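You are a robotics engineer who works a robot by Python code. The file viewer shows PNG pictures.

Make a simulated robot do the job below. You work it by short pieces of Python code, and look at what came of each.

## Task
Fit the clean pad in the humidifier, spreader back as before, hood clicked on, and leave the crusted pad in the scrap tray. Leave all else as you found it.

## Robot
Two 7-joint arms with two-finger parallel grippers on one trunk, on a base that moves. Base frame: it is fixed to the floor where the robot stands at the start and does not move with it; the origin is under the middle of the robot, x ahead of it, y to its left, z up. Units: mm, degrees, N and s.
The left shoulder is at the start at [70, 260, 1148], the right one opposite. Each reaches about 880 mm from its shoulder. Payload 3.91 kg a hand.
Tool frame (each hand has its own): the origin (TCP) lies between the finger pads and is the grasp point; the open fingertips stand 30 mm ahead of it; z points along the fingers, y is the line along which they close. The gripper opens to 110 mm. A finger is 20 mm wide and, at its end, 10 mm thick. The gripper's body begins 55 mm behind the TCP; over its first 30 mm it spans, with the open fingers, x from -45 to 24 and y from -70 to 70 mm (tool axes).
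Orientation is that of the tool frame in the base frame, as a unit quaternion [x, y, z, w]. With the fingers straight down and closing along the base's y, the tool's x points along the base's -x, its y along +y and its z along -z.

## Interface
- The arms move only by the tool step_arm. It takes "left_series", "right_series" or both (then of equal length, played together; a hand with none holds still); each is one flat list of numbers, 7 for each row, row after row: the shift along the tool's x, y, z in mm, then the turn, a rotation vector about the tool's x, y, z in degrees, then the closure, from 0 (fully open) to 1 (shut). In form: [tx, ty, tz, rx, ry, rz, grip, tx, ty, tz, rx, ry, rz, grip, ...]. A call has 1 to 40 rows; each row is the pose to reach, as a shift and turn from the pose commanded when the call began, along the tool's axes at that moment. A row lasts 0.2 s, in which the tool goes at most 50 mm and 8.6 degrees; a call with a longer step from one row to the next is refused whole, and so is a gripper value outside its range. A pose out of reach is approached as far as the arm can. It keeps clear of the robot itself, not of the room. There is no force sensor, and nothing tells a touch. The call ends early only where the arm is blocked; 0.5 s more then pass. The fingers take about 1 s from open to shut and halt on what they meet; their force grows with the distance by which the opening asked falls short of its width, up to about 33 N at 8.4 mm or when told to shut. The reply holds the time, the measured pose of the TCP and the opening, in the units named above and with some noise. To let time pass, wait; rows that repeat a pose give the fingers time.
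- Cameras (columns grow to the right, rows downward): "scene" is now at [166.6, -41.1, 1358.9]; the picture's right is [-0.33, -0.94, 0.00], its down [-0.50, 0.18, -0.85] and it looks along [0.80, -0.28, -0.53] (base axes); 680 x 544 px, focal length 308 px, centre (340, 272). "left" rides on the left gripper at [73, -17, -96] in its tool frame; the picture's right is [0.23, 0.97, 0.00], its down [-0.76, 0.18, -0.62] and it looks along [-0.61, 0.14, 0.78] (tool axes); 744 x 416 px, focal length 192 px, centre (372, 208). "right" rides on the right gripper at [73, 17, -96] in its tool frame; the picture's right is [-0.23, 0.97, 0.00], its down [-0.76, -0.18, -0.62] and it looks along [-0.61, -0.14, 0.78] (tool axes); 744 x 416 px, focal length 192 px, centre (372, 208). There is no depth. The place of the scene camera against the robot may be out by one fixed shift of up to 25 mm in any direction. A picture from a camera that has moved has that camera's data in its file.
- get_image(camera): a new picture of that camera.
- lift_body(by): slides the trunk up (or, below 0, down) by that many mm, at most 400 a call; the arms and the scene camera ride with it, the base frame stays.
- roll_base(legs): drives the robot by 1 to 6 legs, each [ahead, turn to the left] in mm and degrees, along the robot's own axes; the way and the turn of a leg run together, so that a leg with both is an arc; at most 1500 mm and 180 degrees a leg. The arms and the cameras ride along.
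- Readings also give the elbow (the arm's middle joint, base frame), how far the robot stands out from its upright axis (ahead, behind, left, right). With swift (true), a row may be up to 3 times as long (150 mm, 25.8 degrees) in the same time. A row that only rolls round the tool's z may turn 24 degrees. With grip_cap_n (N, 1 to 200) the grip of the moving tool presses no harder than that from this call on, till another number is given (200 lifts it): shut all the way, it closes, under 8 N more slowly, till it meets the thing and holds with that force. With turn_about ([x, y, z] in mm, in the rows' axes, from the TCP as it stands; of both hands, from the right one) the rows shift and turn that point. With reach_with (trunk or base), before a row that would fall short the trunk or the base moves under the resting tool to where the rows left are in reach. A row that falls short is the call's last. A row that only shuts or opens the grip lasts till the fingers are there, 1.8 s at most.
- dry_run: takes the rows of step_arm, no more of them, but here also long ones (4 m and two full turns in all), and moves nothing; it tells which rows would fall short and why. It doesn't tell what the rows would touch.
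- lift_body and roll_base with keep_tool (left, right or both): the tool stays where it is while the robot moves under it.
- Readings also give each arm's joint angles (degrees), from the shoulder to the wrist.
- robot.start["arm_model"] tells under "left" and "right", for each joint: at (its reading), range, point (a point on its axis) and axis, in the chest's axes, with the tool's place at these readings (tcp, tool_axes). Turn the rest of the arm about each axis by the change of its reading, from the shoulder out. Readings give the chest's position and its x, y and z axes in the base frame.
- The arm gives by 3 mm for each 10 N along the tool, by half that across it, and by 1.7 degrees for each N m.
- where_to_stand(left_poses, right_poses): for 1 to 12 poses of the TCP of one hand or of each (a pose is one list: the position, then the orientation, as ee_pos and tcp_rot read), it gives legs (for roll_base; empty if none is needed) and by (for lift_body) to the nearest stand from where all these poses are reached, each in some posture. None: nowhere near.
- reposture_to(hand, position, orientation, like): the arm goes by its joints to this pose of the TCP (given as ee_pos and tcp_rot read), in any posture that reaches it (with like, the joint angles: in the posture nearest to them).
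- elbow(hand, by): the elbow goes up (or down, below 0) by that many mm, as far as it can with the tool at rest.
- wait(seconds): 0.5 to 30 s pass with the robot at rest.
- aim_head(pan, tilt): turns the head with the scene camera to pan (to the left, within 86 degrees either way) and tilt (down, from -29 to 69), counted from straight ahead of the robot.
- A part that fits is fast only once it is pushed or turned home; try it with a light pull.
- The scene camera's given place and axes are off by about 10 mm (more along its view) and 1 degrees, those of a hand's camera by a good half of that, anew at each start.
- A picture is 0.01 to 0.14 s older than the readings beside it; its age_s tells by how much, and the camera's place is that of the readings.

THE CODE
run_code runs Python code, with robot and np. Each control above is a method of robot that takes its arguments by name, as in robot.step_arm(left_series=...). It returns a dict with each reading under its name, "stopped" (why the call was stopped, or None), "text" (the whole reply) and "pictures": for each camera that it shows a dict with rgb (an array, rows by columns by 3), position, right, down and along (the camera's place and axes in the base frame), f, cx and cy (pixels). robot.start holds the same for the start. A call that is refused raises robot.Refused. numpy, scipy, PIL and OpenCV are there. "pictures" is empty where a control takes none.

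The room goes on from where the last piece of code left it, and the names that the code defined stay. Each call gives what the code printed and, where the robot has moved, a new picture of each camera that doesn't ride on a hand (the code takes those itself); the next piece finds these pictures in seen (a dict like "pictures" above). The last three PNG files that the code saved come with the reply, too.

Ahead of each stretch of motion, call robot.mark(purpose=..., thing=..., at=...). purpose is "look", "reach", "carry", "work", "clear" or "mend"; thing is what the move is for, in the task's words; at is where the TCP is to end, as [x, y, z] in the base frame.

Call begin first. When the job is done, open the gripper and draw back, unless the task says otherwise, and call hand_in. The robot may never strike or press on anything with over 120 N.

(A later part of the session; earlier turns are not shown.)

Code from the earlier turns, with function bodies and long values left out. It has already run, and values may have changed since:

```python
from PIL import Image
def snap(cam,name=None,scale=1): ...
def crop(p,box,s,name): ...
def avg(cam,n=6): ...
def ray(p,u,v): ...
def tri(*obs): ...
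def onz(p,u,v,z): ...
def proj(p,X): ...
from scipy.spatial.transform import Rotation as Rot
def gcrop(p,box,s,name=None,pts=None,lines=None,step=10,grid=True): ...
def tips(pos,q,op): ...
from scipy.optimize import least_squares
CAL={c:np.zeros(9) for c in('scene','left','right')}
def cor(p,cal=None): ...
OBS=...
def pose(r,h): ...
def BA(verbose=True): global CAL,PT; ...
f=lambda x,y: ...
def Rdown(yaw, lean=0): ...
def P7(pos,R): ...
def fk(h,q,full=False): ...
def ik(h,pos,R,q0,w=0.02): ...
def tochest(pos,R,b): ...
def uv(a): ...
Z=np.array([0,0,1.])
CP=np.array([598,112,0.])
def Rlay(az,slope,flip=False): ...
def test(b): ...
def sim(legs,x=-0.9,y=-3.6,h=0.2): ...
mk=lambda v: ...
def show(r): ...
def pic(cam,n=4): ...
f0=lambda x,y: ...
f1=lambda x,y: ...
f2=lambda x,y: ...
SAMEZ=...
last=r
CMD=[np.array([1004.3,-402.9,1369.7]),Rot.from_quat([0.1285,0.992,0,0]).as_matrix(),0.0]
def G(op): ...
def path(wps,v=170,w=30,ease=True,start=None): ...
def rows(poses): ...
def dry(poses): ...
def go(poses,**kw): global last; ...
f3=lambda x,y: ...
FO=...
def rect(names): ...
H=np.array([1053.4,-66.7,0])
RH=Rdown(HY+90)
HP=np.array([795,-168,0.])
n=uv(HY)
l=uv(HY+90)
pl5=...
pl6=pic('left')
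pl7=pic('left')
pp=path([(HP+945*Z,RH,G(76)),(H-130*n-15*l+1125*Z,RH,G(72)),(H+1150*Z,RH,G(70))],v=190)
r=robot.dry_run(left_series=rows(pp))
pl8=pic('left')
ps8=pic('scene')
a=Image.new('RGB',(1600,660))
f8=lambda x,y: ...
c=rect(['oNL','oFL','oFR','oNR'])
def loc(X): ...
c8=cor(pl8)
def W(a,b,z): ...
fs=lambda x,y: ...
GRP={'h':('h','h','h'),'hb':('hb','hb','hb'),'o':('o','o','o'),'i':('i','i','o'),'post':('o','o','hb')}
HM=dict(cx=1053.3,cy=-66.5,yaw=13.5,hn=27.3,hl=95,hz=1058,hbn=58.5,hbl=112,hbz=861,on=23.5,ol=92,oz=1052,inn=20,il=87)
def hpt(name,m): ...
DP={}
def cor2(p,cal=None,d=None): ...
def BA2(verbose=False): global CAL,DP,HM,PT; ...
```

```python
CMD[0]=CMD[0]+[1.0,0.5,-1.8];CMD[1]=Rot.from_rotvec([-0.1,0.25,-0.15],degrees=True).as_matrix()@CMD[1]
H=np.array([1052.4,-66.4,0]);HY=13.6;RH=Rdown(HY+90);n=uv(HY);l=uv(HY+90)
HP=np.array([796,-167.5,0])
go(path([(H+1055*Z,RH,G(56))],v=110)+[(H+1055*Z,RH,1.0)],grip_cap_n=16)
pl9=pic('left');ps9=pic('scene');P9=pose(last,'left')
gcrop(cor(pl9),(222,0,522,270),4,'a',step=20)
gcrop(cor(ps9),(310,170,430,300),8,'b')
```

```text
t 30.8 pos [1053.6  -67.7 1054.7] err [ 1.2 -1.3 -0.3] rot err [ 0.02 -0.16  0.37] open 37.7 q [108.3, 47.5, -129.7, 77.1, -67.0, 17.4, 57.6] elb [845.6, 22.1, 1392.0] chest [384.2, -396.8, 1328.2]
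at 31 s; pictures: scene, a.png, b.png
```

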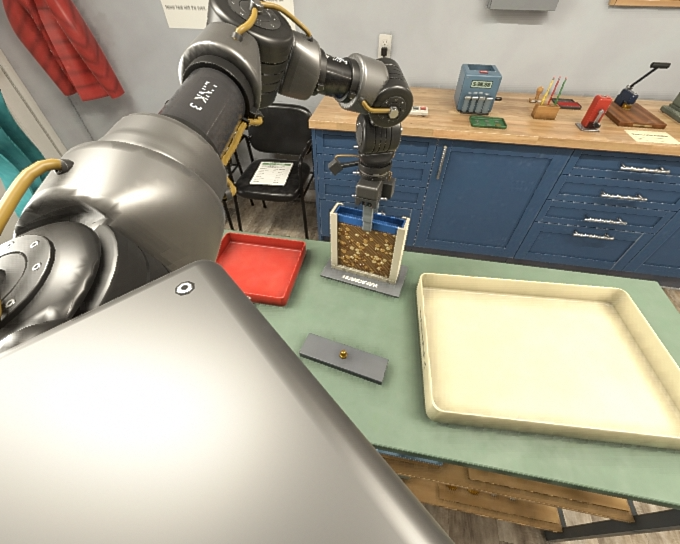

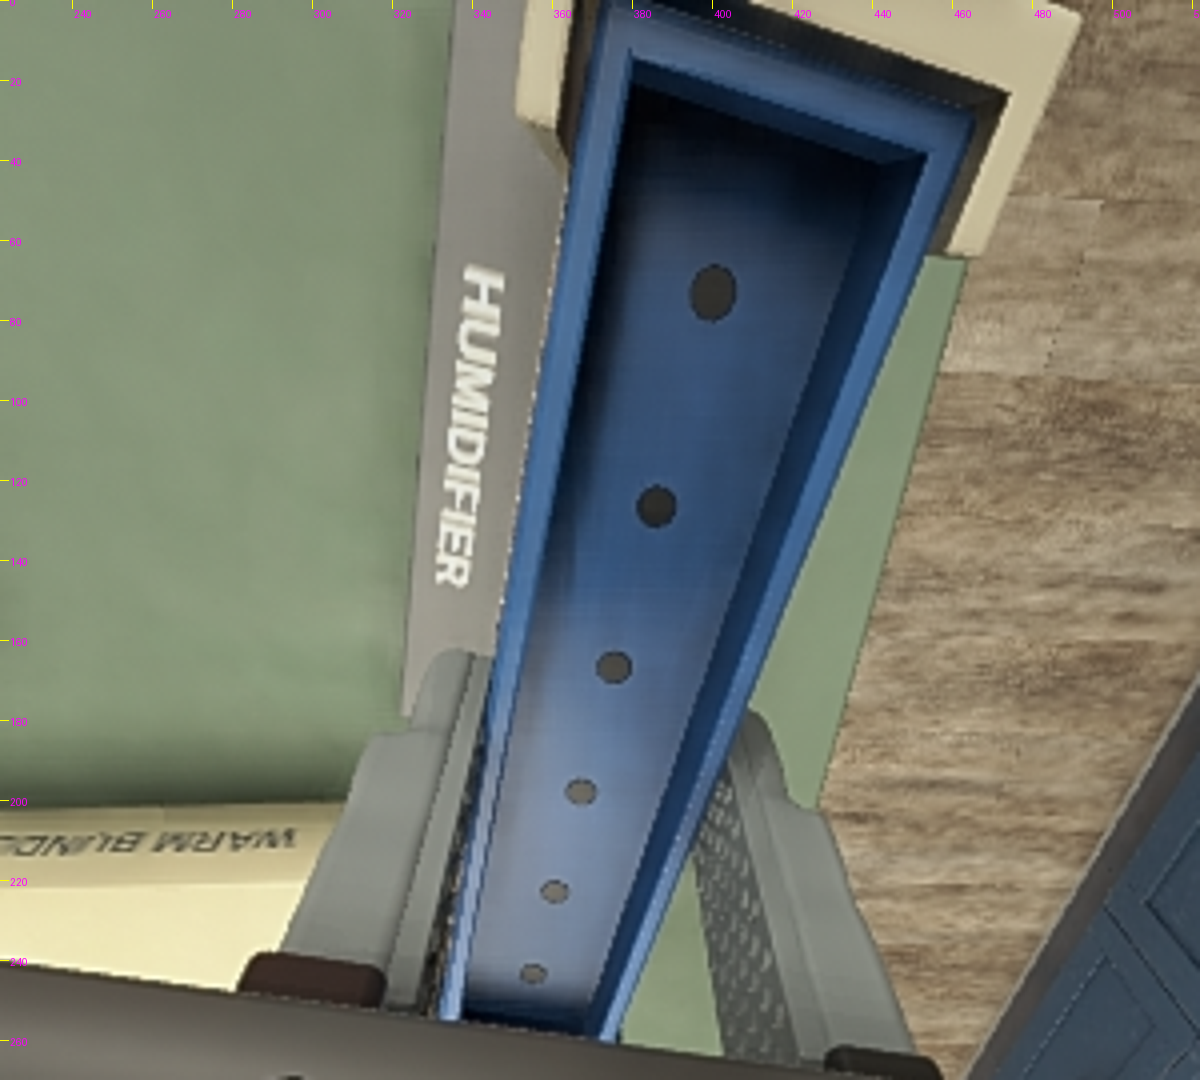

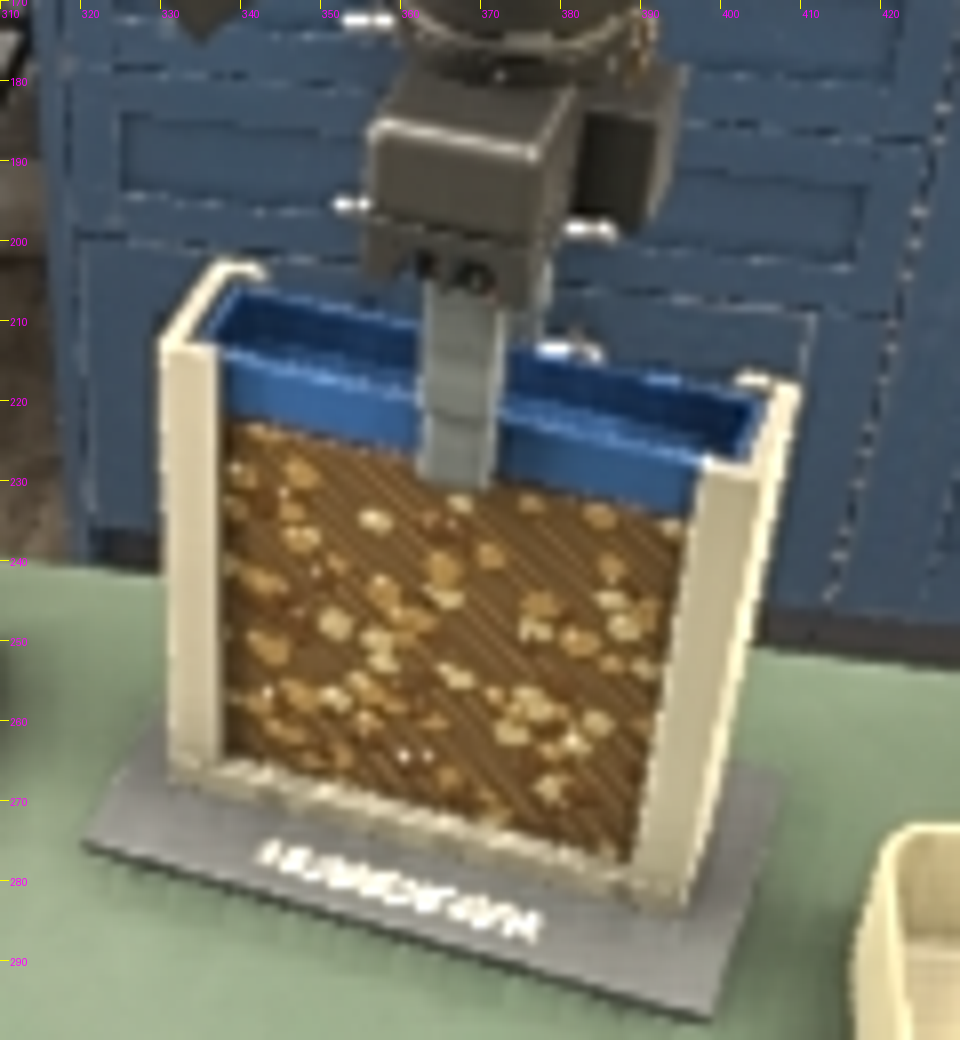

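```python
robot.mark(purpose='carry',thing='spreader',at=[893,-122,885])
go(path([(H+1090*Z,RH,1)],v=60))
pl10=pic('left');ps10=pic('scene');P10=pose(last,'left')
gcrop(cor(pl10),(222,0,522,270),4,'a',step=20)
gcrop(cor(ps10),(310,170,430,300),8,'b',lines=[(W(-18,-90,z),W(-18,90,z)) for z in(1090-33,1022)])
SP=np.array([890,-125,0.])
pp=path([(H-25*n+1105*Z,RH,1),(H-110*n-10*l+1090*Z,RH,1),(SP+980*Z,RH,1),(SP+897*Z,RH,1)],v=170)
print(robot.dry_run(left_series=rows(pp))['text'])
for k in ('left_joint angles',):
    q=np.array(last[k]);b=[384.2,-397.5,-14.8,1328]
    for P_,R_,g_ in pp[::2]+[(SP+885*Z,RH,1)]:
        pc,Rc=tochest(P_,R_,b);q,e=ik('left',pc,Rc,q,0.05);o,Rt,pts,ax=fk('left',q,True)
        Zb=Rot.from_euler('z',b[2],degrees=True).as_matrix();pw=pts@Zb.T+[b[0],b[1],b[3]]
        print(loc(P_),q.round(),loc(pw[3]),loc(pw[4]),loc(pw[5]))
```

```text
t 32.5 pos [1051.8  -67.1 1090.2] err [-0.6 -0.7  0.2] rot err [ 0.02 -0.16  0.21] open 37.6 q [112.4, 48.0, -129.0, 78.2, -71.3, 18.8, 56.9] elb [834.1, 26.4, 1412.7] chest [384.5, -396.7, 1328.2]
every row is in reach
[-4.4000e+00  1.0000e-01  1.0937e+03] [ 113.   48. -129.   79.  -72.   19.   57.] [-189.9  142.6 1415.3] [ -25.3  -13.5 1357.1] [-4.4000e+00  2.0000e-01  1.2837e+03]
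[ -43.2   -1.3 1104.1] [ 117.   52. -128.   91.  -73.   16.   64.] [-201.8  169.2 1424.2] [ -62.1  -10.4 1368.7] [-4.3200e+01 -1.2000e+00  1.2941e+03]
[-108.2   -9.8 1090.7] [ 118.   56. -127.  109.  -73.   10.   77.] [-211.7  194.1 1419.6] [-121.5  -12.7 1357. ] [-108.2   -9.7 1280.7]
[-151.3  -15.8 1045.5] [ 112.   57. -126.  117.  -69.    2.   85.] [-207.2  197.  1394.6] [-154.4  -16.  1313. ] [-151.3  -15.7 1235.5]
[-171.6  -18.8  977.7] [ 100.   56. -126.  117.  -63.   -7.   86.] [-196.9  187.2 1351.8] [-162.6  -18.1 1244.7] [-171.6  -18.7 1167.7]
[-171.6  -18.8  919.1] [  90.   55. -124.  111.  -58.  -11.   81.] [-192.  177. 1312.] [-156.4  -16.4 1185.1] [-171.7  -18.7 1109.1]
[-171.6  -18.8  897. ] [  86.   54. -122.  108.  -57.  -13.   79.] [-192.4  174.7 1293.7] [-154.5  -15.5 1162.5] [-171.6  -18.7 1087. ]
[-171.6  -18.8  885. ] [  83.   54. -120.  107.  -56.  -14.   78.] [-193.5  174.3 1282.3] [-153.5  -14.9 1150.3] [-171.6  -18.7 1075. ]
at 32 s; pictures: scene, a.png, b.png
```

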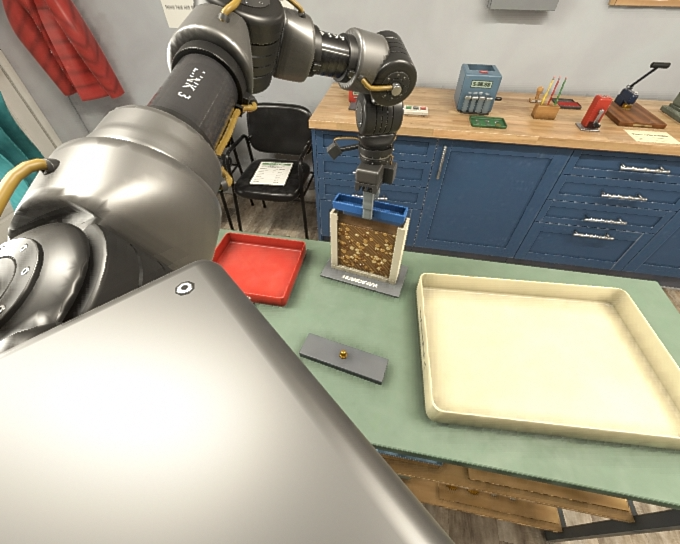

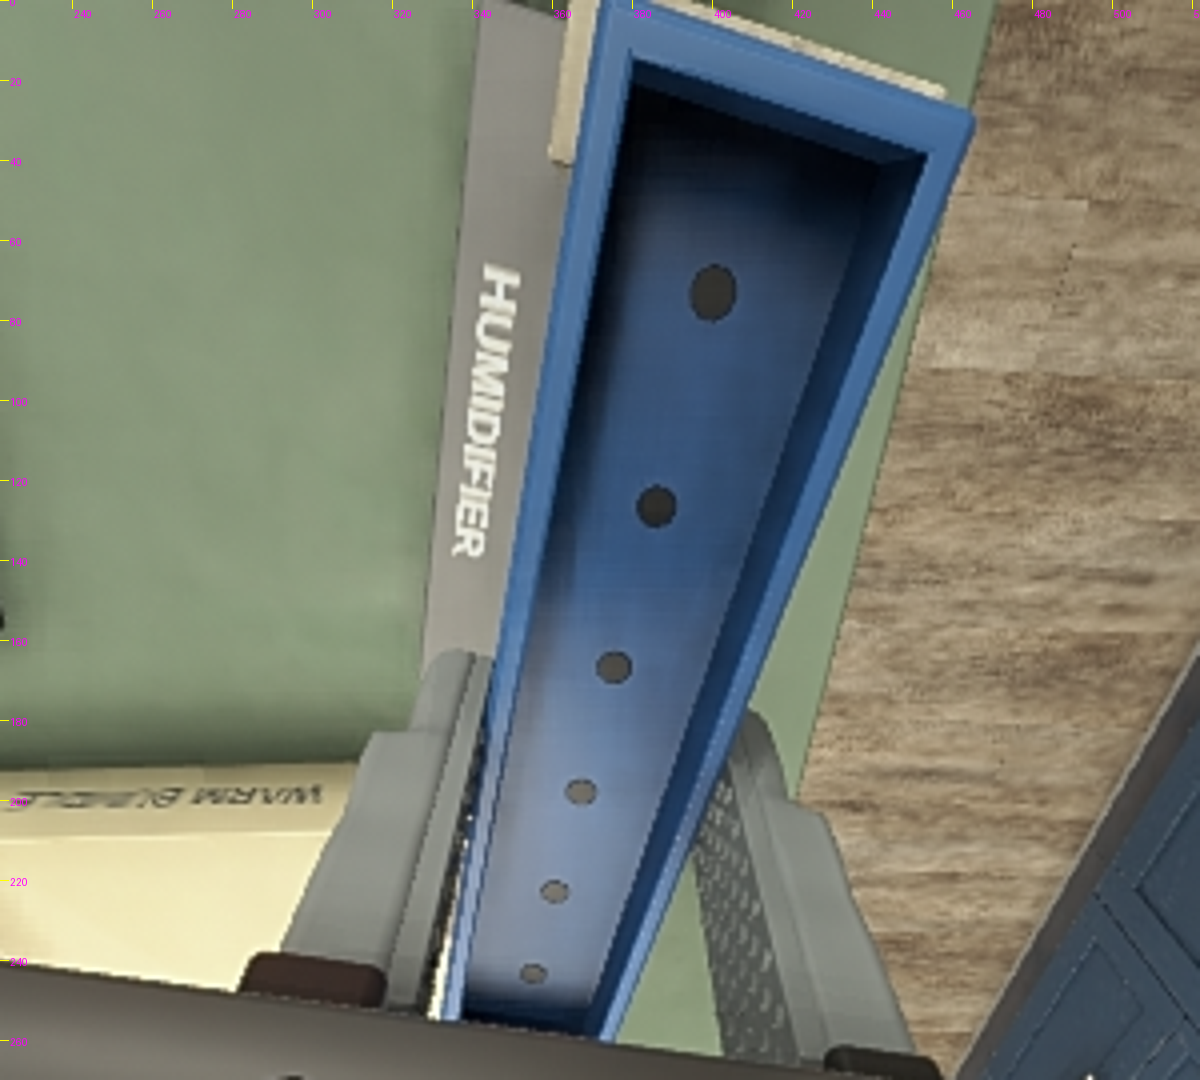

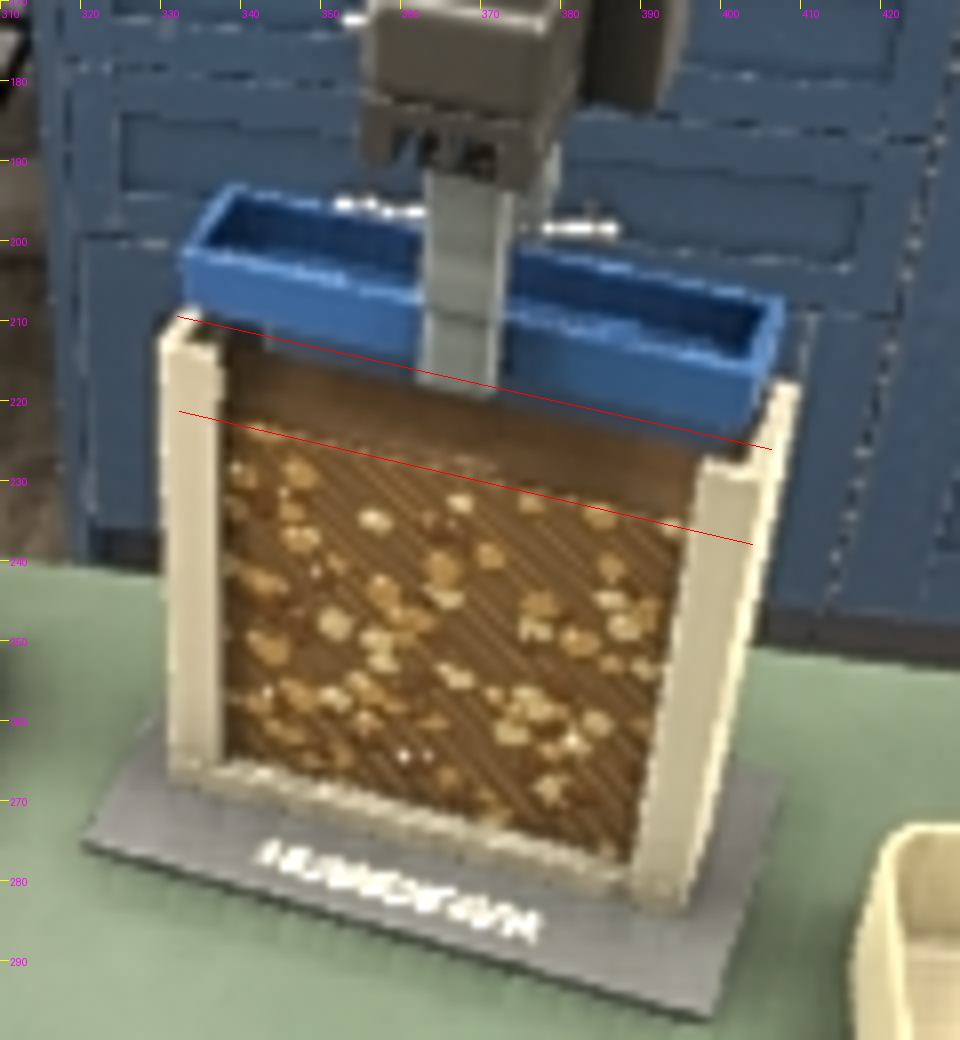

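```python
pp=path([(H-25*n+1105*Z,RH,1),(H-110*n-10*l+1090*Z,RH,1),(SP+980*Z,RH,1),(SP+897*Z,RH,1)],v=170)
pp+=path([(SP+884.5*Z,RH,1)],v=35,start=pp[-1])
go(pp)
pl11=pic('left')
robot.mark(purpose='clear',thing='spreader',at=[890,-125,950])
go([(SP+884.5*Z,RH,G(58))])
pl12=pic('left')
robot.mark(purpose='reach',thing='crusted pad',at=[1052,-66,1020])
pp=path([(SP+960*Z,RH,G(58)),(H-120*n-12*l+1095*Z,RH,G(60)),(H+1125*Z,RH,G(60))],v=190)
go(pp)
pl13=pic('left');ps13=pic('scene');P13=pose(last,'left')
a=Image.new('RGB',(1600,660));a.paste(gcrop(pl11,(172,0,572,330),2,step=50),(0,0));a.paste(gcrop(pl12,(172,0,572,330),2,step=50),(800,0));a.save('c.png')
hp=[hpt(g+s,HM) for g in('o','i') for s in('NL','NR','FL','FR')]
gcrop(cor(pl13),(290,0,470,260),6,'a',step=20,pts=hp)
gcrop(cor(ps13),(280,170,440,420),5,'b',pts=hp)
```

```text
t 36.3 pos [ 890.2 -124.9  883.9] err [ 0.2  0.1 -0.6] rot err [ 0.02 -0.16  0.37] open 37.6 q [84.6, 53.5, -123.4, 107.0, -54.2, -13.6, 78.8] elb [828.2, 52.3, 1287.0] chest [383.3, -398.3, 1327.1]
t 37.1 pos [ 890.3 -124.8  883.6] err [ 0.3  0.2 -0.9] rot err [ 0.09 -0.07  0.12] open 57.6 q [84.5, 53.5, -123.4, 106.9, -54.2, -13.6, 78.7] elb [828.2, 52.3, 1287.0] chest [383.4, -398.3, 1327.1]
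t 40.2 pos [1051.2  -64.4 1124.1] err [-1.2  2.  -0.9] rot err [ 0.09 -0.07  0.12] open 59.8 q [115.5, 47.9, -127.0, 77.2, -76.5, 20.0, 54.8] elb [830.9, 27.8, 1428.3] chest [383.2, -398.4, 1327.2]
at 40 s; pictures: scene, c.png, a.png, b.png
```

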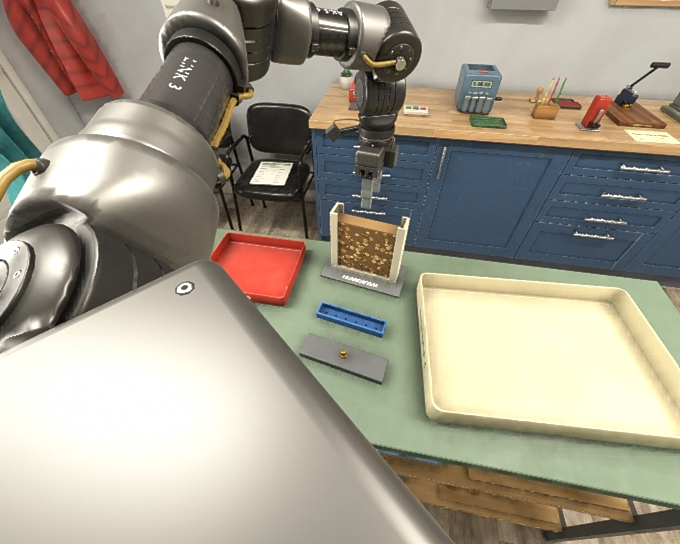

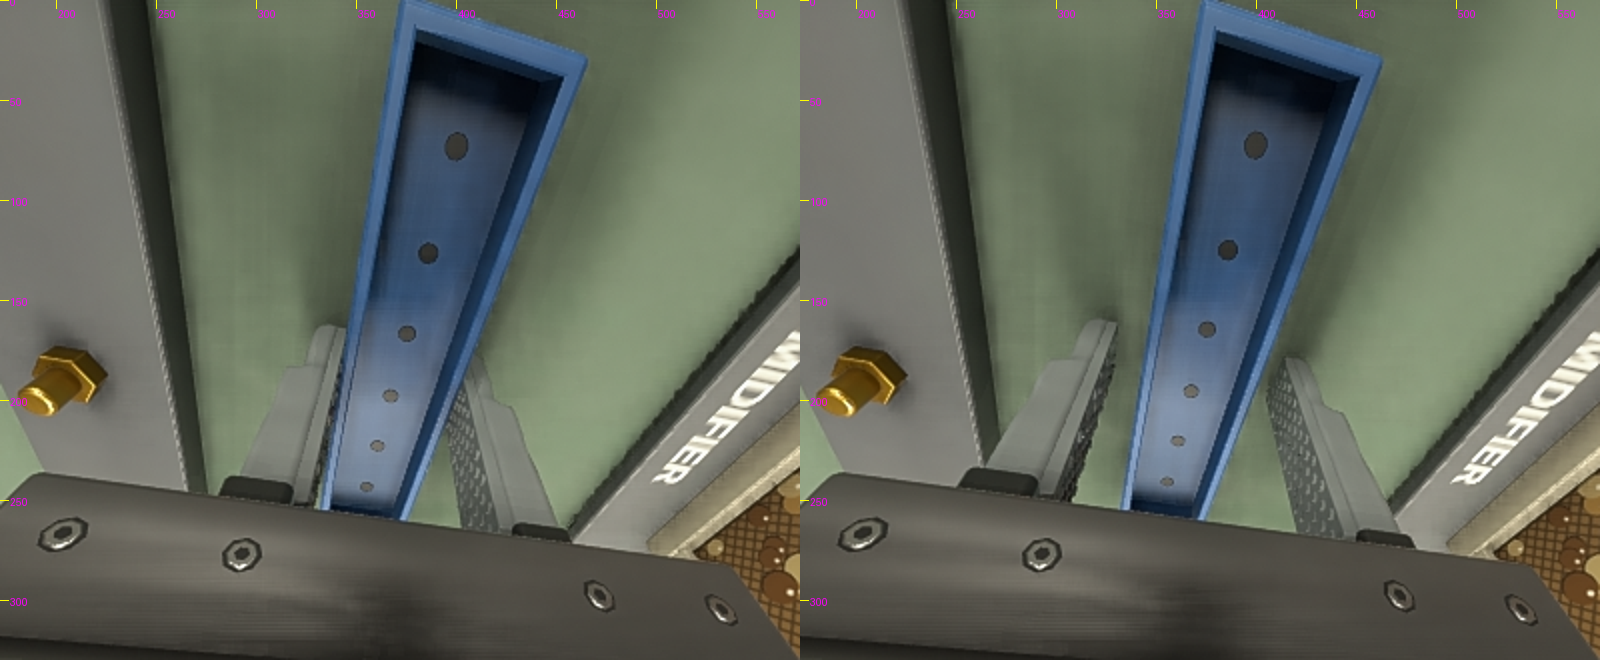

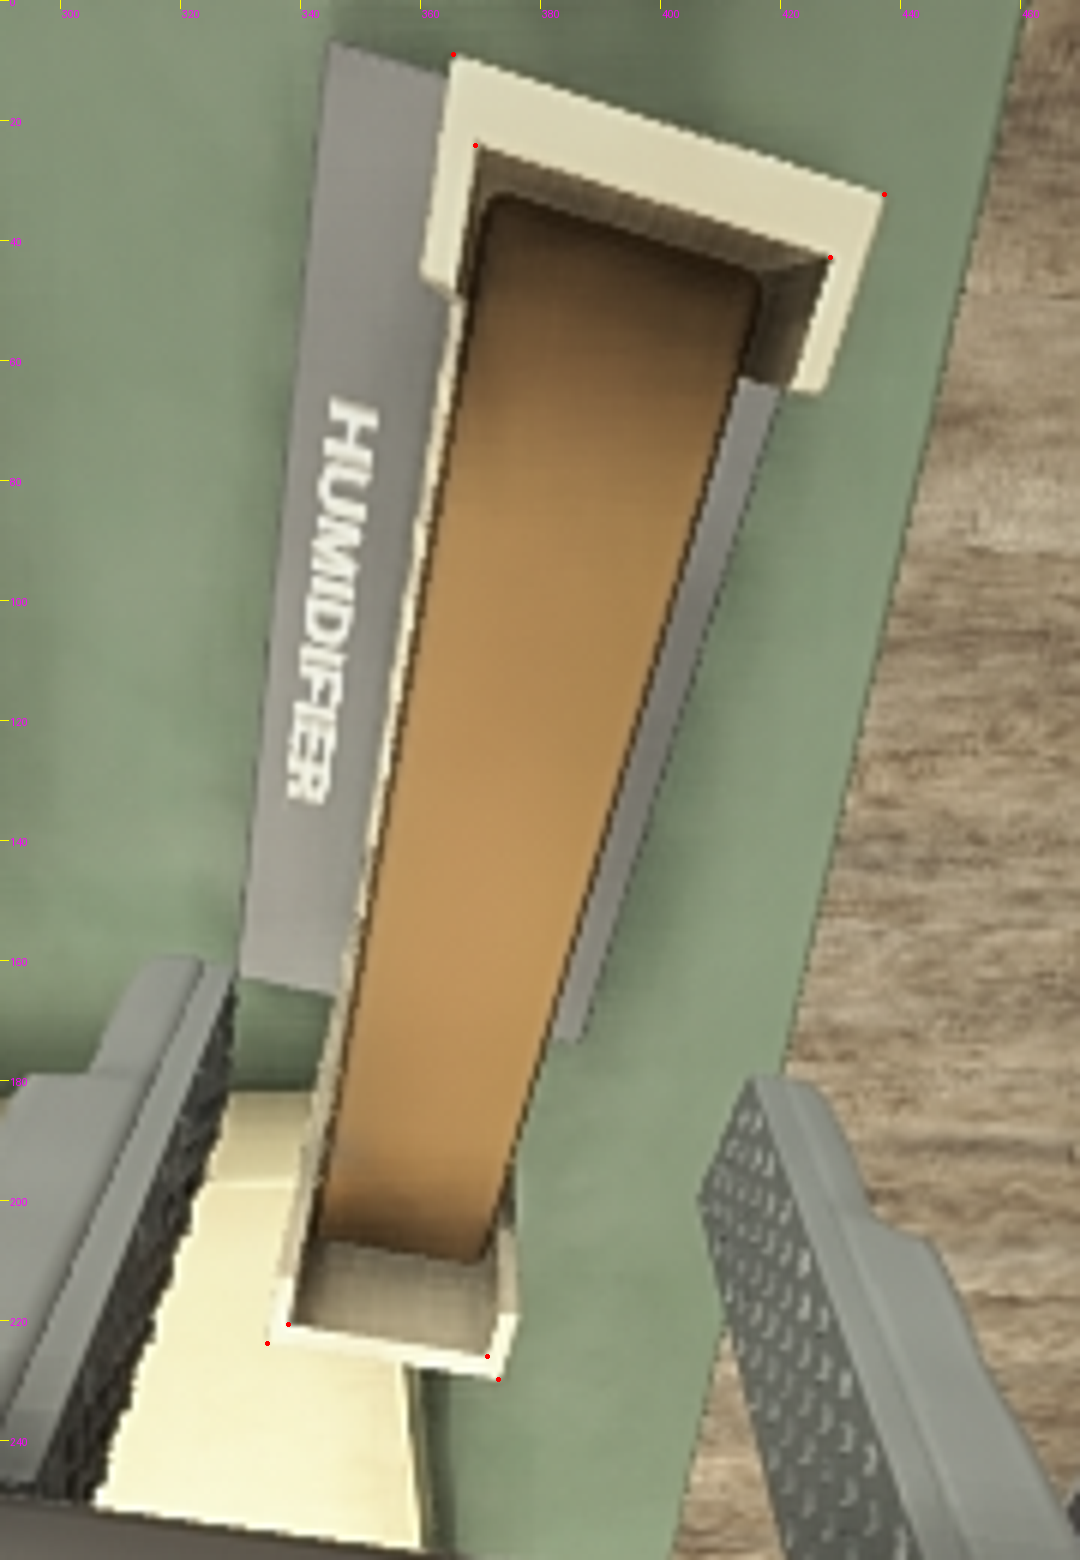

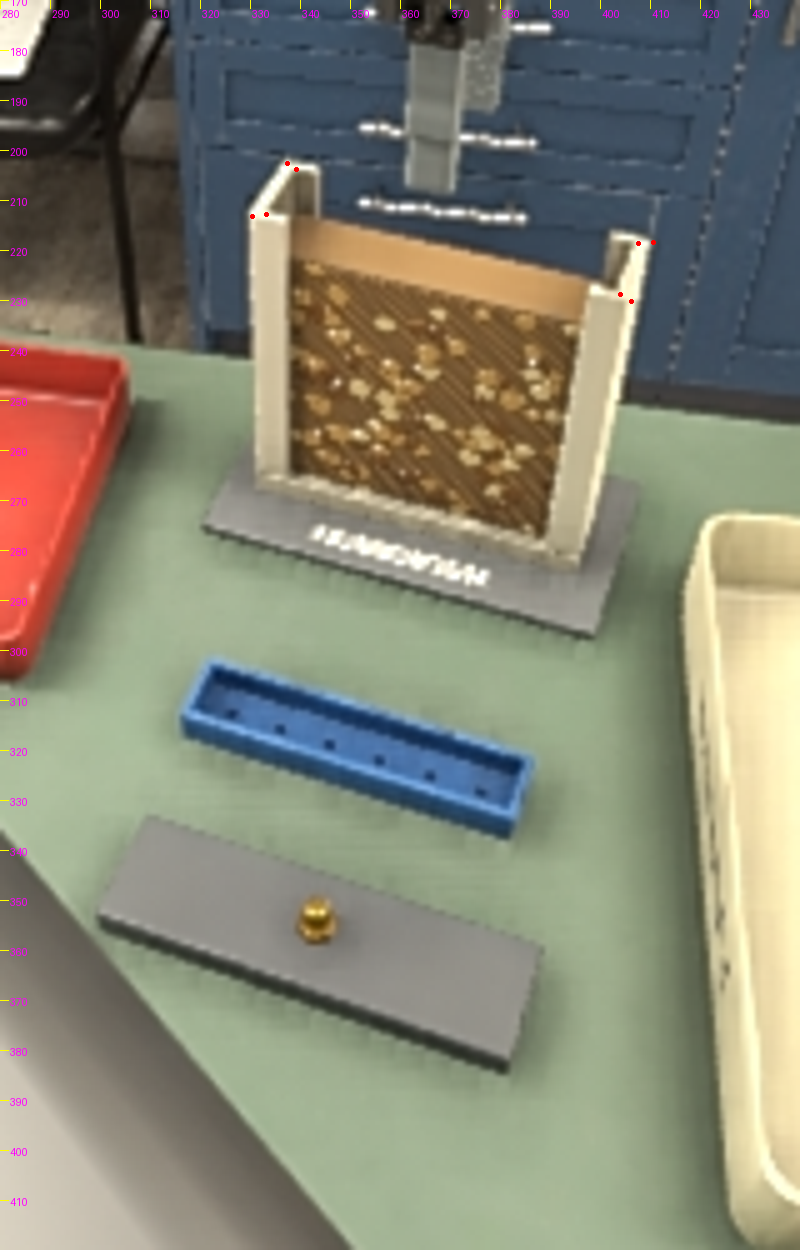

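```python
go(path([(H+1012*Z,RH,G(58))],v=120)+[(H+1012*Z,RH,1.0)],grip_cap_n=28)
pl14=pic('left');P14=pose(last,'left')
robot.mark(purpose='work',thing='crusted pad',at=[1052,-66,1202])
pp=path([(H+1202*Z,RH,1)],v=85)
print(robot.dry_run(left_series=rows(pp))['text'])
go(pp)
pl15=pic('left');ps15=pic('scene');P15=pose(last,'left')
a=Image.new('RGB',(1600,1080));a.paste(gcrop(pl14,(300,0,500,270),4,step=20),(0,0));a.paste(gcrop(pl15,(300,0,500,270),4,step=20),(800,0));a.save('a.png')
gcrop(cor(ps15),(300,100,440,310),6,'b',pts=hp)
```

```text
t 43.3 pos [1052.8  -65.6 1012.3] err [0.4 0.8 0.3] rot err [0.23 0.11 0.21] open 37.9 q [101.2, 47.9, -125.2, 74.6, -65.9, 14.0, 56.0] elb [849.8, 22.5, 1365.4] chest [383.3, -398.2, 1327.2]
every row is in reach
t 46.7 pos [1052.8  -67.5 1201.8] err [ 0.4 -1.1 -0.2] rot err [ 0.06 -0.48  0.21] open 37.9 q [126.3, 43.6, -134.4, 75.0, -79.7, 28.6, 52.7] elb [816.7, 7.7, 1482.0] chest [384.5, -398.7, 1325.8]
at 47 s; pictures: scene, a.png, b.png
```

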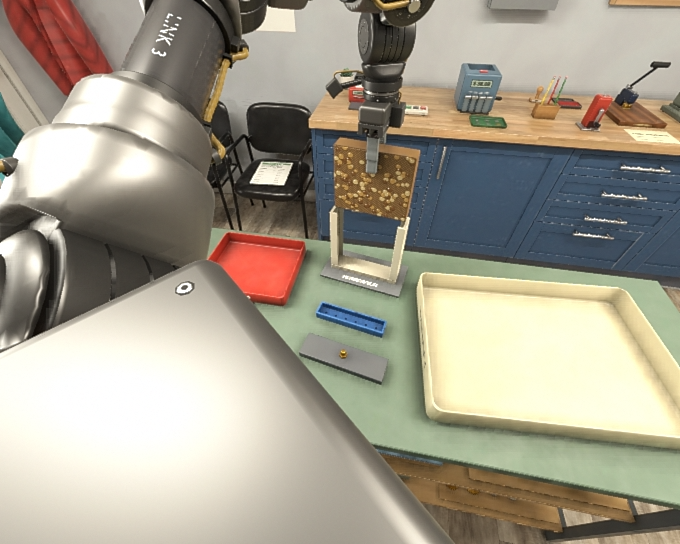

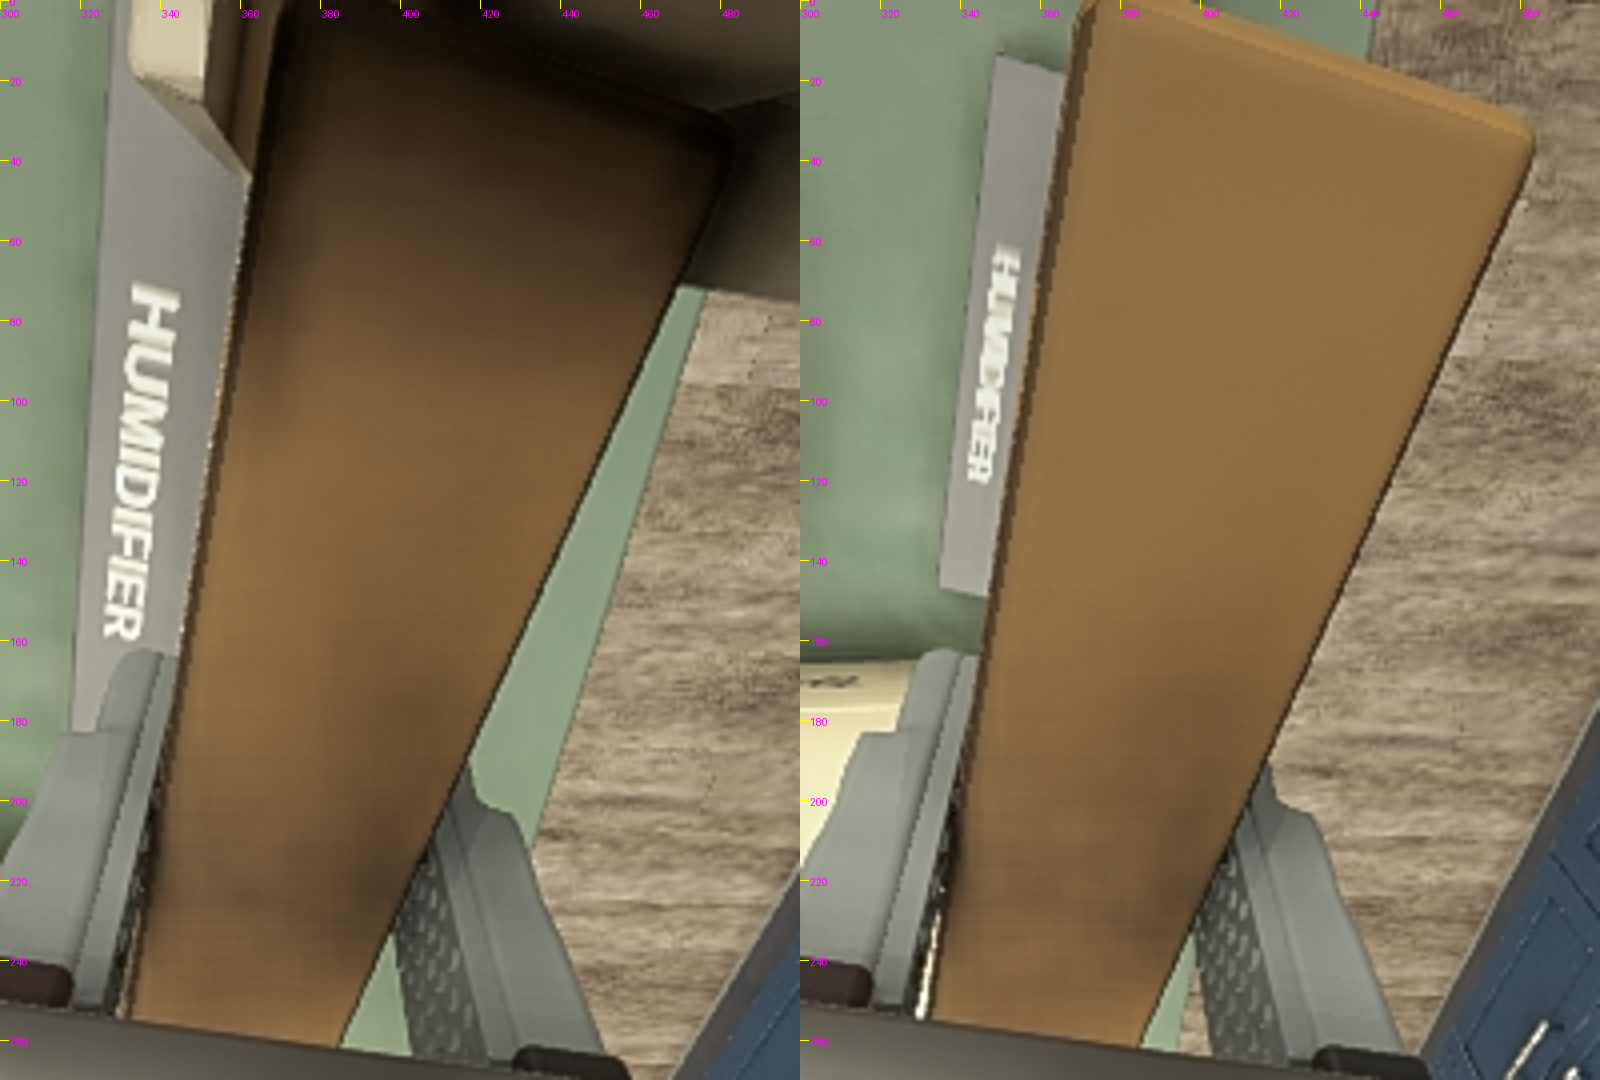

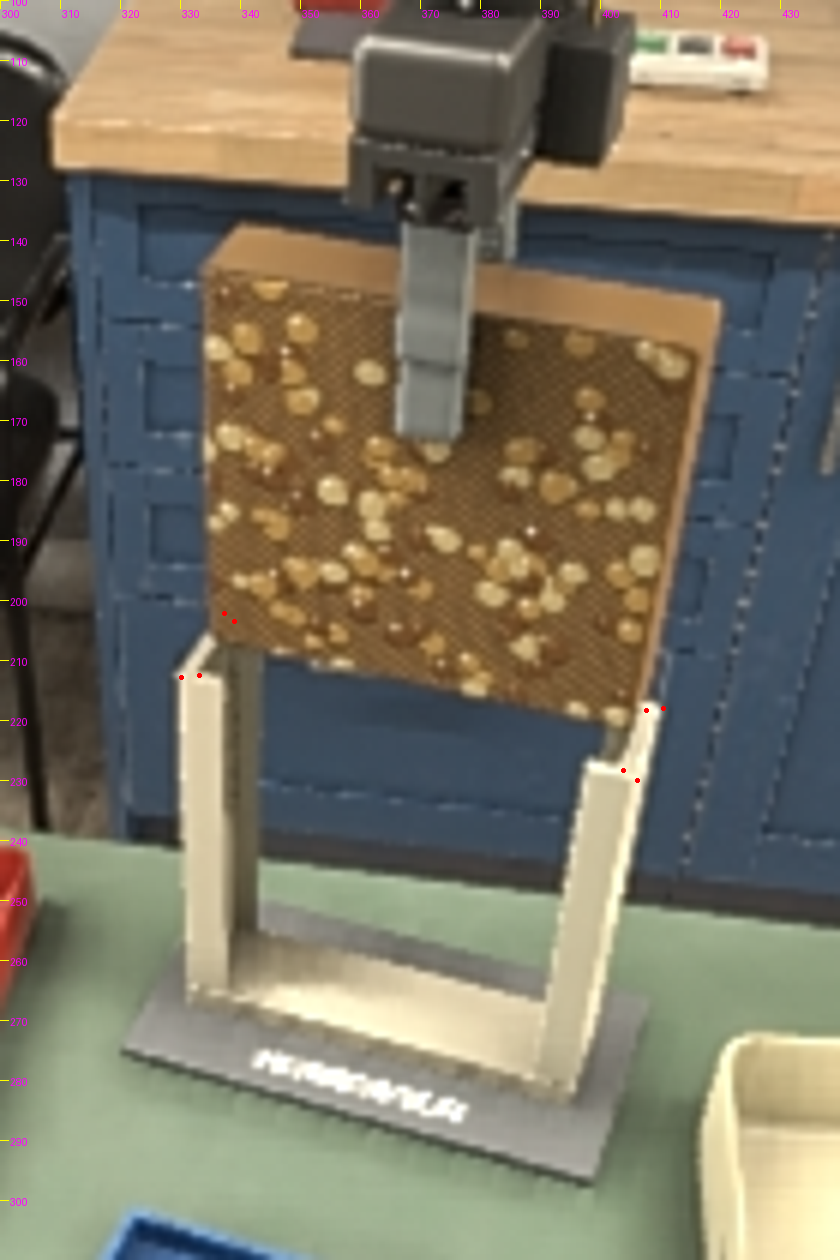

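```python
def onplane(p,u,v,P0,N):
    o,d=ray(p,u,v);return o+d*((P0-o)@N)/(d@N)
c15=cor(ps15)
for u,v in [(335,207.3),(405,221.5),(333.5,144.8),(416.5,158)]: print(loc(onplane(c15,u,v,W(-18,0,0),n)))
TR=np.mean([PT[k] for k in('tNL','tFL','tFR','tNR')],0);TR[2]=0;TY=23.5;nt=uv(TY);lt=uv(TY+90);print(TR)
def Tt(a,b,z): return TR+a*nt+b*lt+z*Z
RL=Rlay(TY,42)
pp=path([(W(-60,45,1208),Rlay(HY+2,88),1),(Tt(-45,-40,1120),Rlay(TY-2,66),1),(Tt(-27,0,990),RL,1)],v=170,w=28)
def checkpath(pp):
    q=np.array(last['left_joint angles']);b=[384.2,-397.5,-14.8,1327];Zb=Rot.from_euler('z',b[2],degrees=True).as_matrix()
    for P_,R_,g_ in pp:
        pc,Rc=tochest(P_,R_,b);q,e=ik('left',pc,Rc,q,0.05);o,Rt,pts,ax=fk('left',q,True);pw=pts@Zb.T+[b[0],b[1],b[3]]
        tl=lambda X:np.round([(X-TR)@nt,(X-TR)@lt,X[2]])
        print(tl(P_),q.round(),round(e,1),'elb',tl(pw[3]),'w5',tl(pw[4]),'w6',tl(pw[5]),'padBR',loc(P_+R_@[-85,18,140]).round())
np.set_printoptions(suppress=True,linewidth=200)
checkpath(pp+[(Tt(-24,0,962),RL,1),(Tt(-69,0,957),RL,0)])
print(robot.dry_run(left_series=rows(pp+[(Tt(-24,0,962),RL,1),(Tt(-69,0,957),RL,0),(Tt(-110,0,1030),RL,0),(CP+1080*Z,Rdown(112.5),0),(CP+995*Z,Rdown(112.5),0)]))['text'])
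```

```text
[ -18.    82.2 1063.9]
[ -18.   -85.3 1067.1]
[ -18.    83.3 1213.6]
[ -18.   -84.4 1214.9]
[882.00890572 196.63230209   0.        ]
[  47. -306. 1203.] [ 128.   44. -137.   77.  -78.   30.   54.] 0.0 elb [-135. -142. 1486.] w5 [  12. -323. 1460.] w6 [  47. -305. 1393.] padBR [  14.  -82. 1063.]
[  35. -294. 1205.] [ 131.   46. -138.   82.  -78.   28.   57.] 0.0 elb [-140. -122. 1490.] w5 [  -1. -309. 1463.] w6 [  33. -294. 1395.] padBR [   1.  -73. 1065.]
[  15. -275. 1207.] [ 135.   50. -138.   90.  -78.   26.   60.] 0.0 elb [-149.  -91. 1492.] w5 [ -22. -286. 1467.] w6 [  11. -274. 1397.] padBR [ -18.  -57. 1068.]
[  -2. -250. 1208.] [ 139.   55. -140.   97.  -79.   23.   64.] 0.0 elb [-159.  -57. 1490.] w5 [ -42. -259. 1468.] w6 [ -11. -249. 1398.] padBR [ -36.  -35. 1069.]
[ -16. -222. 1205.] [ 145.   61. -141.  105.  -81.   18.   66.] 0.0 elb [-172.  -19. 1478.] w5 [ -64. -226. 1465.] w6 [ -35. -220. 1394.] padBR [ -46.   -8. 1067.]
[ -28. -188. 1197.] [ 151.   67. -144.  111.  -84.   12.   67.] 0.0 elb [-186.   21. 1458.] w5 [ -83. -190. 1457.] w6 [ -57. -186. 1385.] padBR [ -55.   24. 1061.]
[ -38. -152. 1186.] [ 153.   72. -147.  114.  -84.    6.   67.] 22.9 elb [-193.   42. 1434.] w5 [ -89. -168. 1437.] w6 [ -65. -167. 1363.] padBR [ -62.   59. 1052.]
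[ -44. -117. 1172.] [ 152.   77. -147.  114.  -84.   -0.   65.] 49.2 elb [-196.   57. 1405.] w5 [ -84. -148. 1411.] w6 [ -65. -150. 1336.] padBR [ -67.   94. 1040.]
[ -48.  -84. 1155.] [ 151.   82. -147.  112.  -84.   -7.   61.] 68.6 elb [-202.   72. 1374.] w5 [ -76. -125. 1383.] w6 [ -62. -129. 1307.] padBR [ -68.  127. 1027.]
[ -48.  -58. 1138.] [ 150.   87. -147.  111.  -84.  -14.   57.] 79.2 elb [-212.   86. 1344.] w5 [ -72. -101. 1356.] w6 [ -63. -109. 1280.] padBR [ -65.  154. 1014.]
[ -45.  -40. 1120.] [ 90. 104. -80. 121. -84. -14.  52.] 0.3 elb [-294.  147. 1332.] w5 [-139.  -25. 1368.] w6 [-122.  -37. 1294.] padBR [ -57.  174. 1000.]
[ -40.  -28. 1099.] [ 87. 108. -86. 122. -71. -21.  47.] 0.0 elb [-316.  158. 1334.] w5 [-150.   -7. 1338.] w6 [-133.  -26. 1265.] padBR [-42. 190. 986.]
[ -35.  -17. 1072.] [ 87. 111. -95. 122. -57. -28.  41.] 0.0 elb [-335.  167. 1330.] w5 [-162.   13. 1298.] w6 [-143.  -15. 1228.] padBR [-29. 203. 967.]
[ -31.   -8. 1040.] [  88.  113. -108.  121.  -39.  -34.   31.] 0.0 elb [-349.  172. 1322.] w5 [-177.   31. 1249.] w6 [-154.   -7. 1186.] padBR [-17. 215. 945.]
[ -29.   -3. 1013.] [  89.  113. -119.  119.  -20.  -38.   21.] 0.1 elb [-352.  173. 1315.] w5 [-192.   42. 1204.] w6 [-162.   -2. 1148.] padBR [ -8. 223. 926.]
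[-27.  -1. 996.] [  88.  112. -126.  117.   -8.  -39.   16.] 0.0 elb [-346.  170. 1313.] w5 [-202.   46. 1176.] w6 [-167.   -0. 1125.] padBR [ -3. 226. 914.]
[-27.   0. 990.] [  86.  110. -128.  117.   -2.  -39.   14.] 0.0 elb [-339.  168. 1316.] w5 [-205.   47. 1166.] w6 [-168.    0. 1117.] padBR [ -1. 227. 910.]
[-24.   0. 962.] [  81.  105. -133.  113.    8.  -39.   15.] 0.0 elb [-308.  154. 1318.] w5 [-202.   47. 1139.] w6 [-165.    0. 1089.] padBR [  2. 228. 882.]
[-69.  -0. 957.] [  75.  106. -137.  119.   22.  -42.    8.] 0.1 elb [-314.  157. 1327.] w5 [-248.   51. 1128.] w6 [-210.    0. 1084.] padBR [-43. 220. 877.]
left hand would fall short: row 7, 8, 9, 10, 11, 12, 13, 14, 15, 16, 17, 18, 19, 20, 21, 22 (row 7: joint 3, 5 at its end (1 is at the shoulder); short by 28.0 mm and 2.0 degrees; another posture of the arm reaches the last pose; with reach_with the robot looks for a place from which the rows are in reach)
at 47 s; pictures: scene
```

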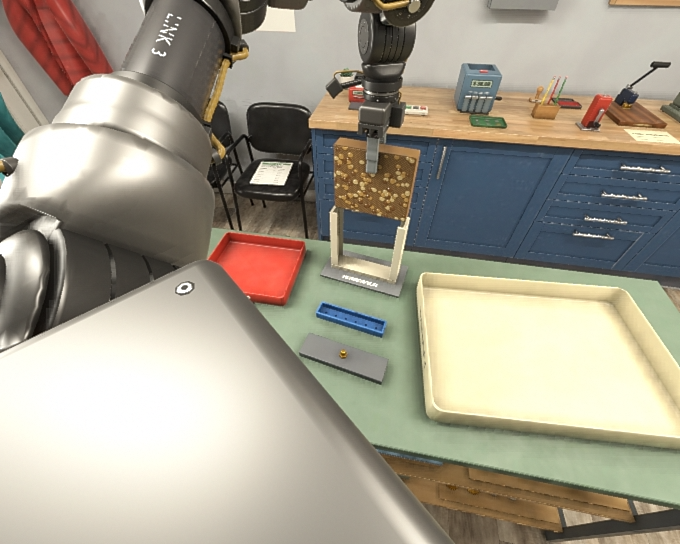

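```python
def plan_old(w2,w3):
    return path([(W(-62,5,1200),RH,1),w2,w3,(Tt(-27,0,985),RL,1)],v=170,w=28)
pp=plan_old((W(-112,80,1080),Rlay(HY+2,88),1),(Tt(-35,-60,1030),Rlay(TY-2,66),1))
checkpath(pp)
tail=[(Tt(-24,0,962),RL,1),(Tt(-69,0,957),RL,0),(Tt(-110,0,1030),Rlay(TY,55),0),(CP+1080*Z,Rdown(112.5),0),(CP+995*Z,Rdown(112.5),0)]
print(len(pp),robot.dry_run(left_series=rows(pp+tail))['text'])
```

```text
[  45. -308. 1202.] [ 128.   43. -137.   77.  -78.   30.   54.] 0.0 elb [-135. -144. 1486.] w5 [  11. -325. 1459.] w6 [  45. -308. 1392.] padBR [  12.  -85. 1062.]
[  27. -305. 1202.] [ 130.   45. -137.   83.  -77.   28.   58.] 0.0 elb [-139. -128. 1490.] w5 [  -7. -319. 1460.] w6 [  27. -305. 1392.] padBR [  -6.  -85. 1062.]
[   2. -298. 1201.] [ 133.   48. -137.   92.  -77.   27.   63.] 0.0 elb [-145. -106. 1492.] w5 [ -31. -308. 1460.] w6 [   2. -298. 1391.] padBR [ -33.  -82. 1061.]
[ -18. -288. 1196.] [ 135.   51. -137.   98.  -77.   24.   68.] 0.0 elb [-149.  -86. 1490.] w5 [ -50. -295. 1456.] w6 [ -19. -288. 1386.] padBR [ -53.  -76. 1056.]
[ -30. -274. 1173.] [ 134.   55. -137.  104.  -76.   20.   70.] 0.0 elb [-149.  -66. 1475.] w5 [ -60. -278. 1435.] w6 [ -32. -273. 1363.] padBR [ -66.  -64. 1033.]
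[ -37. -255. 1139.] [ 132.   59. -136.  107.  -75.   15.   71.] 0.0 elb [-147.  -45. 1450.] w5 [ -62. -258. 1404.] w6 [ -41. -255. 1329.] padBR [ -74.  -47. 1000.]
[ -41. -234. 1105.] [ 128.   64. -136.  109.  -75.   10.   70.] 0.0 elb [-147.  -24. 1424.] w5 [ -62. -236. 1371.] w6 [ -47. -234. 1295.] padBR [-80. -27. 966.]
[ -45. -213. 1081.] [ 125.   68. -134.  110.  -75.    6.   69.] 0.0 elb [-152.   -4. 1401.] w5 [ -62. -213. 1348.] w6 [ -51. -212. 1271.] padBR [-86.  -6. 942.]
[ -47. -186. 1068.] [ 125.   75. -133.  114.  -76.   -2.   68.] 0.0 elb [-167.   27. 1379.] w5 [ -74. -183. 1334.] w6 [ -67. -184. 1257.] padBR [-80.  22. 930.]
[ -45. -152. 1057.] [ 124.   82. -130.  116.  -78.   -9.   65.] 0.0 elb [-190.   62. 1352.] w5 [ -84. -145. 1321.] w6 [ -81. -150. 1244.] padBR [-72.  57. 922.]
[ -42. -116. 1048.] [ 121.   90. -125.  117.  -79.  -15.   59.] 0.0 elb [-220.   94. 1324.] w5 [ -93. -103. 1308.] w6 [ -92. -113. 1231.] padBR [-63.  95. 917.]
[ -38.  -83. 1039.] [ 116.   97. -120.  117.  -76.  -21.   53.] 0.0 elb [-251.  119. 1304.] w5 [-105.  -64. 1294.] w6 [-102.  -80. 1218.] padBR [-53. 131. 913.]
[ -35.  -59. 1030.] [ 112.  102. -118.  117.  -70.  -25.   47.] 0.0 elb [-278.  136. 1294.] w5 [-118.  -34. 1277.] w6 [-113.  -56. 1203.] padBR [-43. 157. 909.]
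[ -33.  -41. 1019.] [ 110.  107. -119.  117.  -61.  -31.   41.] 0.0 elb [-305.  151. 1285.] w5 [-137.   -9. 1255.] w6 [-127.  -39. 1185.] padBR [-33. 178. 906.]
[ -31.  -25. 1009.] [ 109.  111. -122.  118.  -51.  -35.   32.] 0.0 elb [-333.  162. 1276.] w5 [-156.   14. 1231.] w6 [-140.  -23. 1165.] padBR [-23. 196. 905.]
[-29. -12. 999.] [ 109.  115. -127.  117.  -38.  -38.   22.] 0.0 elb [-358.  170. 1264.] w5 [-178.   33. 1203.] w6 [-152.  -11. 1144.] padBR [-14. 212. 904.]
[-28.  -4. 991.] [ 110.  118. -132.  117.  -26.  -39.   13.] 0.0 elb [-375.  173. 1253.] w5 [-195.   44. 1178.] w6 [-161.   -4. 1127.] padBR [ -7. 222. 904.]
[-27.  -1. 987.] [ 111.  120. -135.  116.  -19.  -40.    8.] 0.0 elb [-384.  174. 1247.] w5 [-206.   48. 1162.] w6 [-167.   -1. 1116.] padBR [ -3. 226. 904.]
[-27.   0. 985.] [ 110.  120. -136.  116.  -16.  -40.    7.] 0.0 elb [-385.  174. 1247.] w5 [-209.   49. 1156.] w6 [-168.    0. 1112.] padBR [ -1. 227. 905.]
19 every row is in reach
at 47 s; pictures: scene
```

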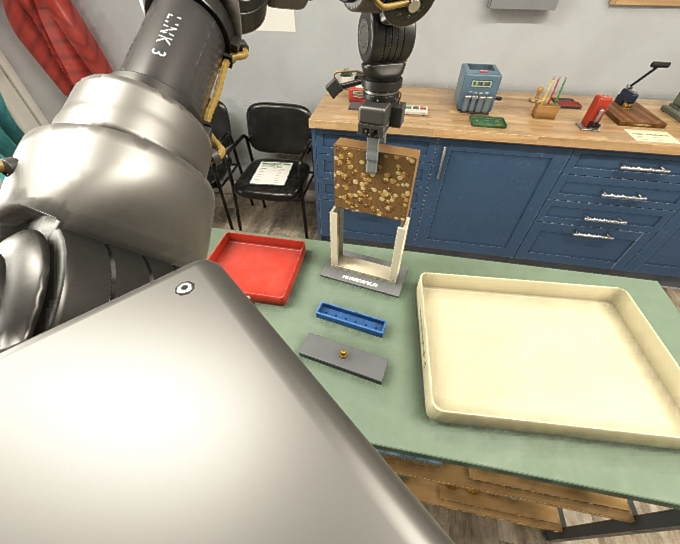

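```python
pp=path([(W(-62,5,1202),RH,1),(W(-112,80,1088),Rlay(HY+2,88),1),(Tt(-35,-50,1046),Rlay(TY-2,66),1),(Tt(-27,0,990),RL,1)],v=170,w=28)
for P_,R_,g in pp: 
    X=P_+R_@[-85,-18,138];print(np.round([(X-TR)@nt,(X-TR)@lt,X[2]]),end=' ')
r=robot.dry_run(left_series=rows(pp+tail));print(r['text'])
if 'every row' in r['text']:
    robot.mark(purpose='carry',thing='crusted pad',at=[float(x) for x in Tt(-24,0,960).round()])
    go(pp)
    pl16=pic('left');ps16=pic('scene');P16=pose(last,'left')
    tc=[PT[k] for k in('tNL','tFL','tFR','tNR')]
    gcrop(cor(pl16),(0,0,744,416),2,'a',step=50,pts=tc)
    gcrop(cor(ps16),(150,150,420,400),4,'b',pts=tc)
```

```text
[  13. -389. 1064.] [  -5. -385. 1064.] [ -31. -378. 1064.] [ -50. -369. 1060.] [ -60. -354. 1036.] [ -66. -335. 1002.] [ -68. -313.  969.] [ -69. -291.  948.] [ -58. -263.  937.] [ -45. -228.  929.] [ -29. -191.  923.] [ -13. -159.  918.] [   2. -136.  912.] [  17. -120.  906.] [  32. -106.  900.] [ 46. -94. 893.] [ 56. -88. 888.] [ 62. -85. 885.] [ 64. -85. 884.] every row is in reach
t 51.1 pos [855.9 186.2 988.9] err [-1.3  0.3 -1.1] rot err [0.28 0.07 0.12] open 37.9 q [118.0, 124.6, -134.9, 116.8, -24.0, -40.7, 3.8] elb [441.3, 192.8, 1214.3] chest [384.4, -398.3, 1325.9]
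at 51 s; pictures: scene, a.png, b.png
```

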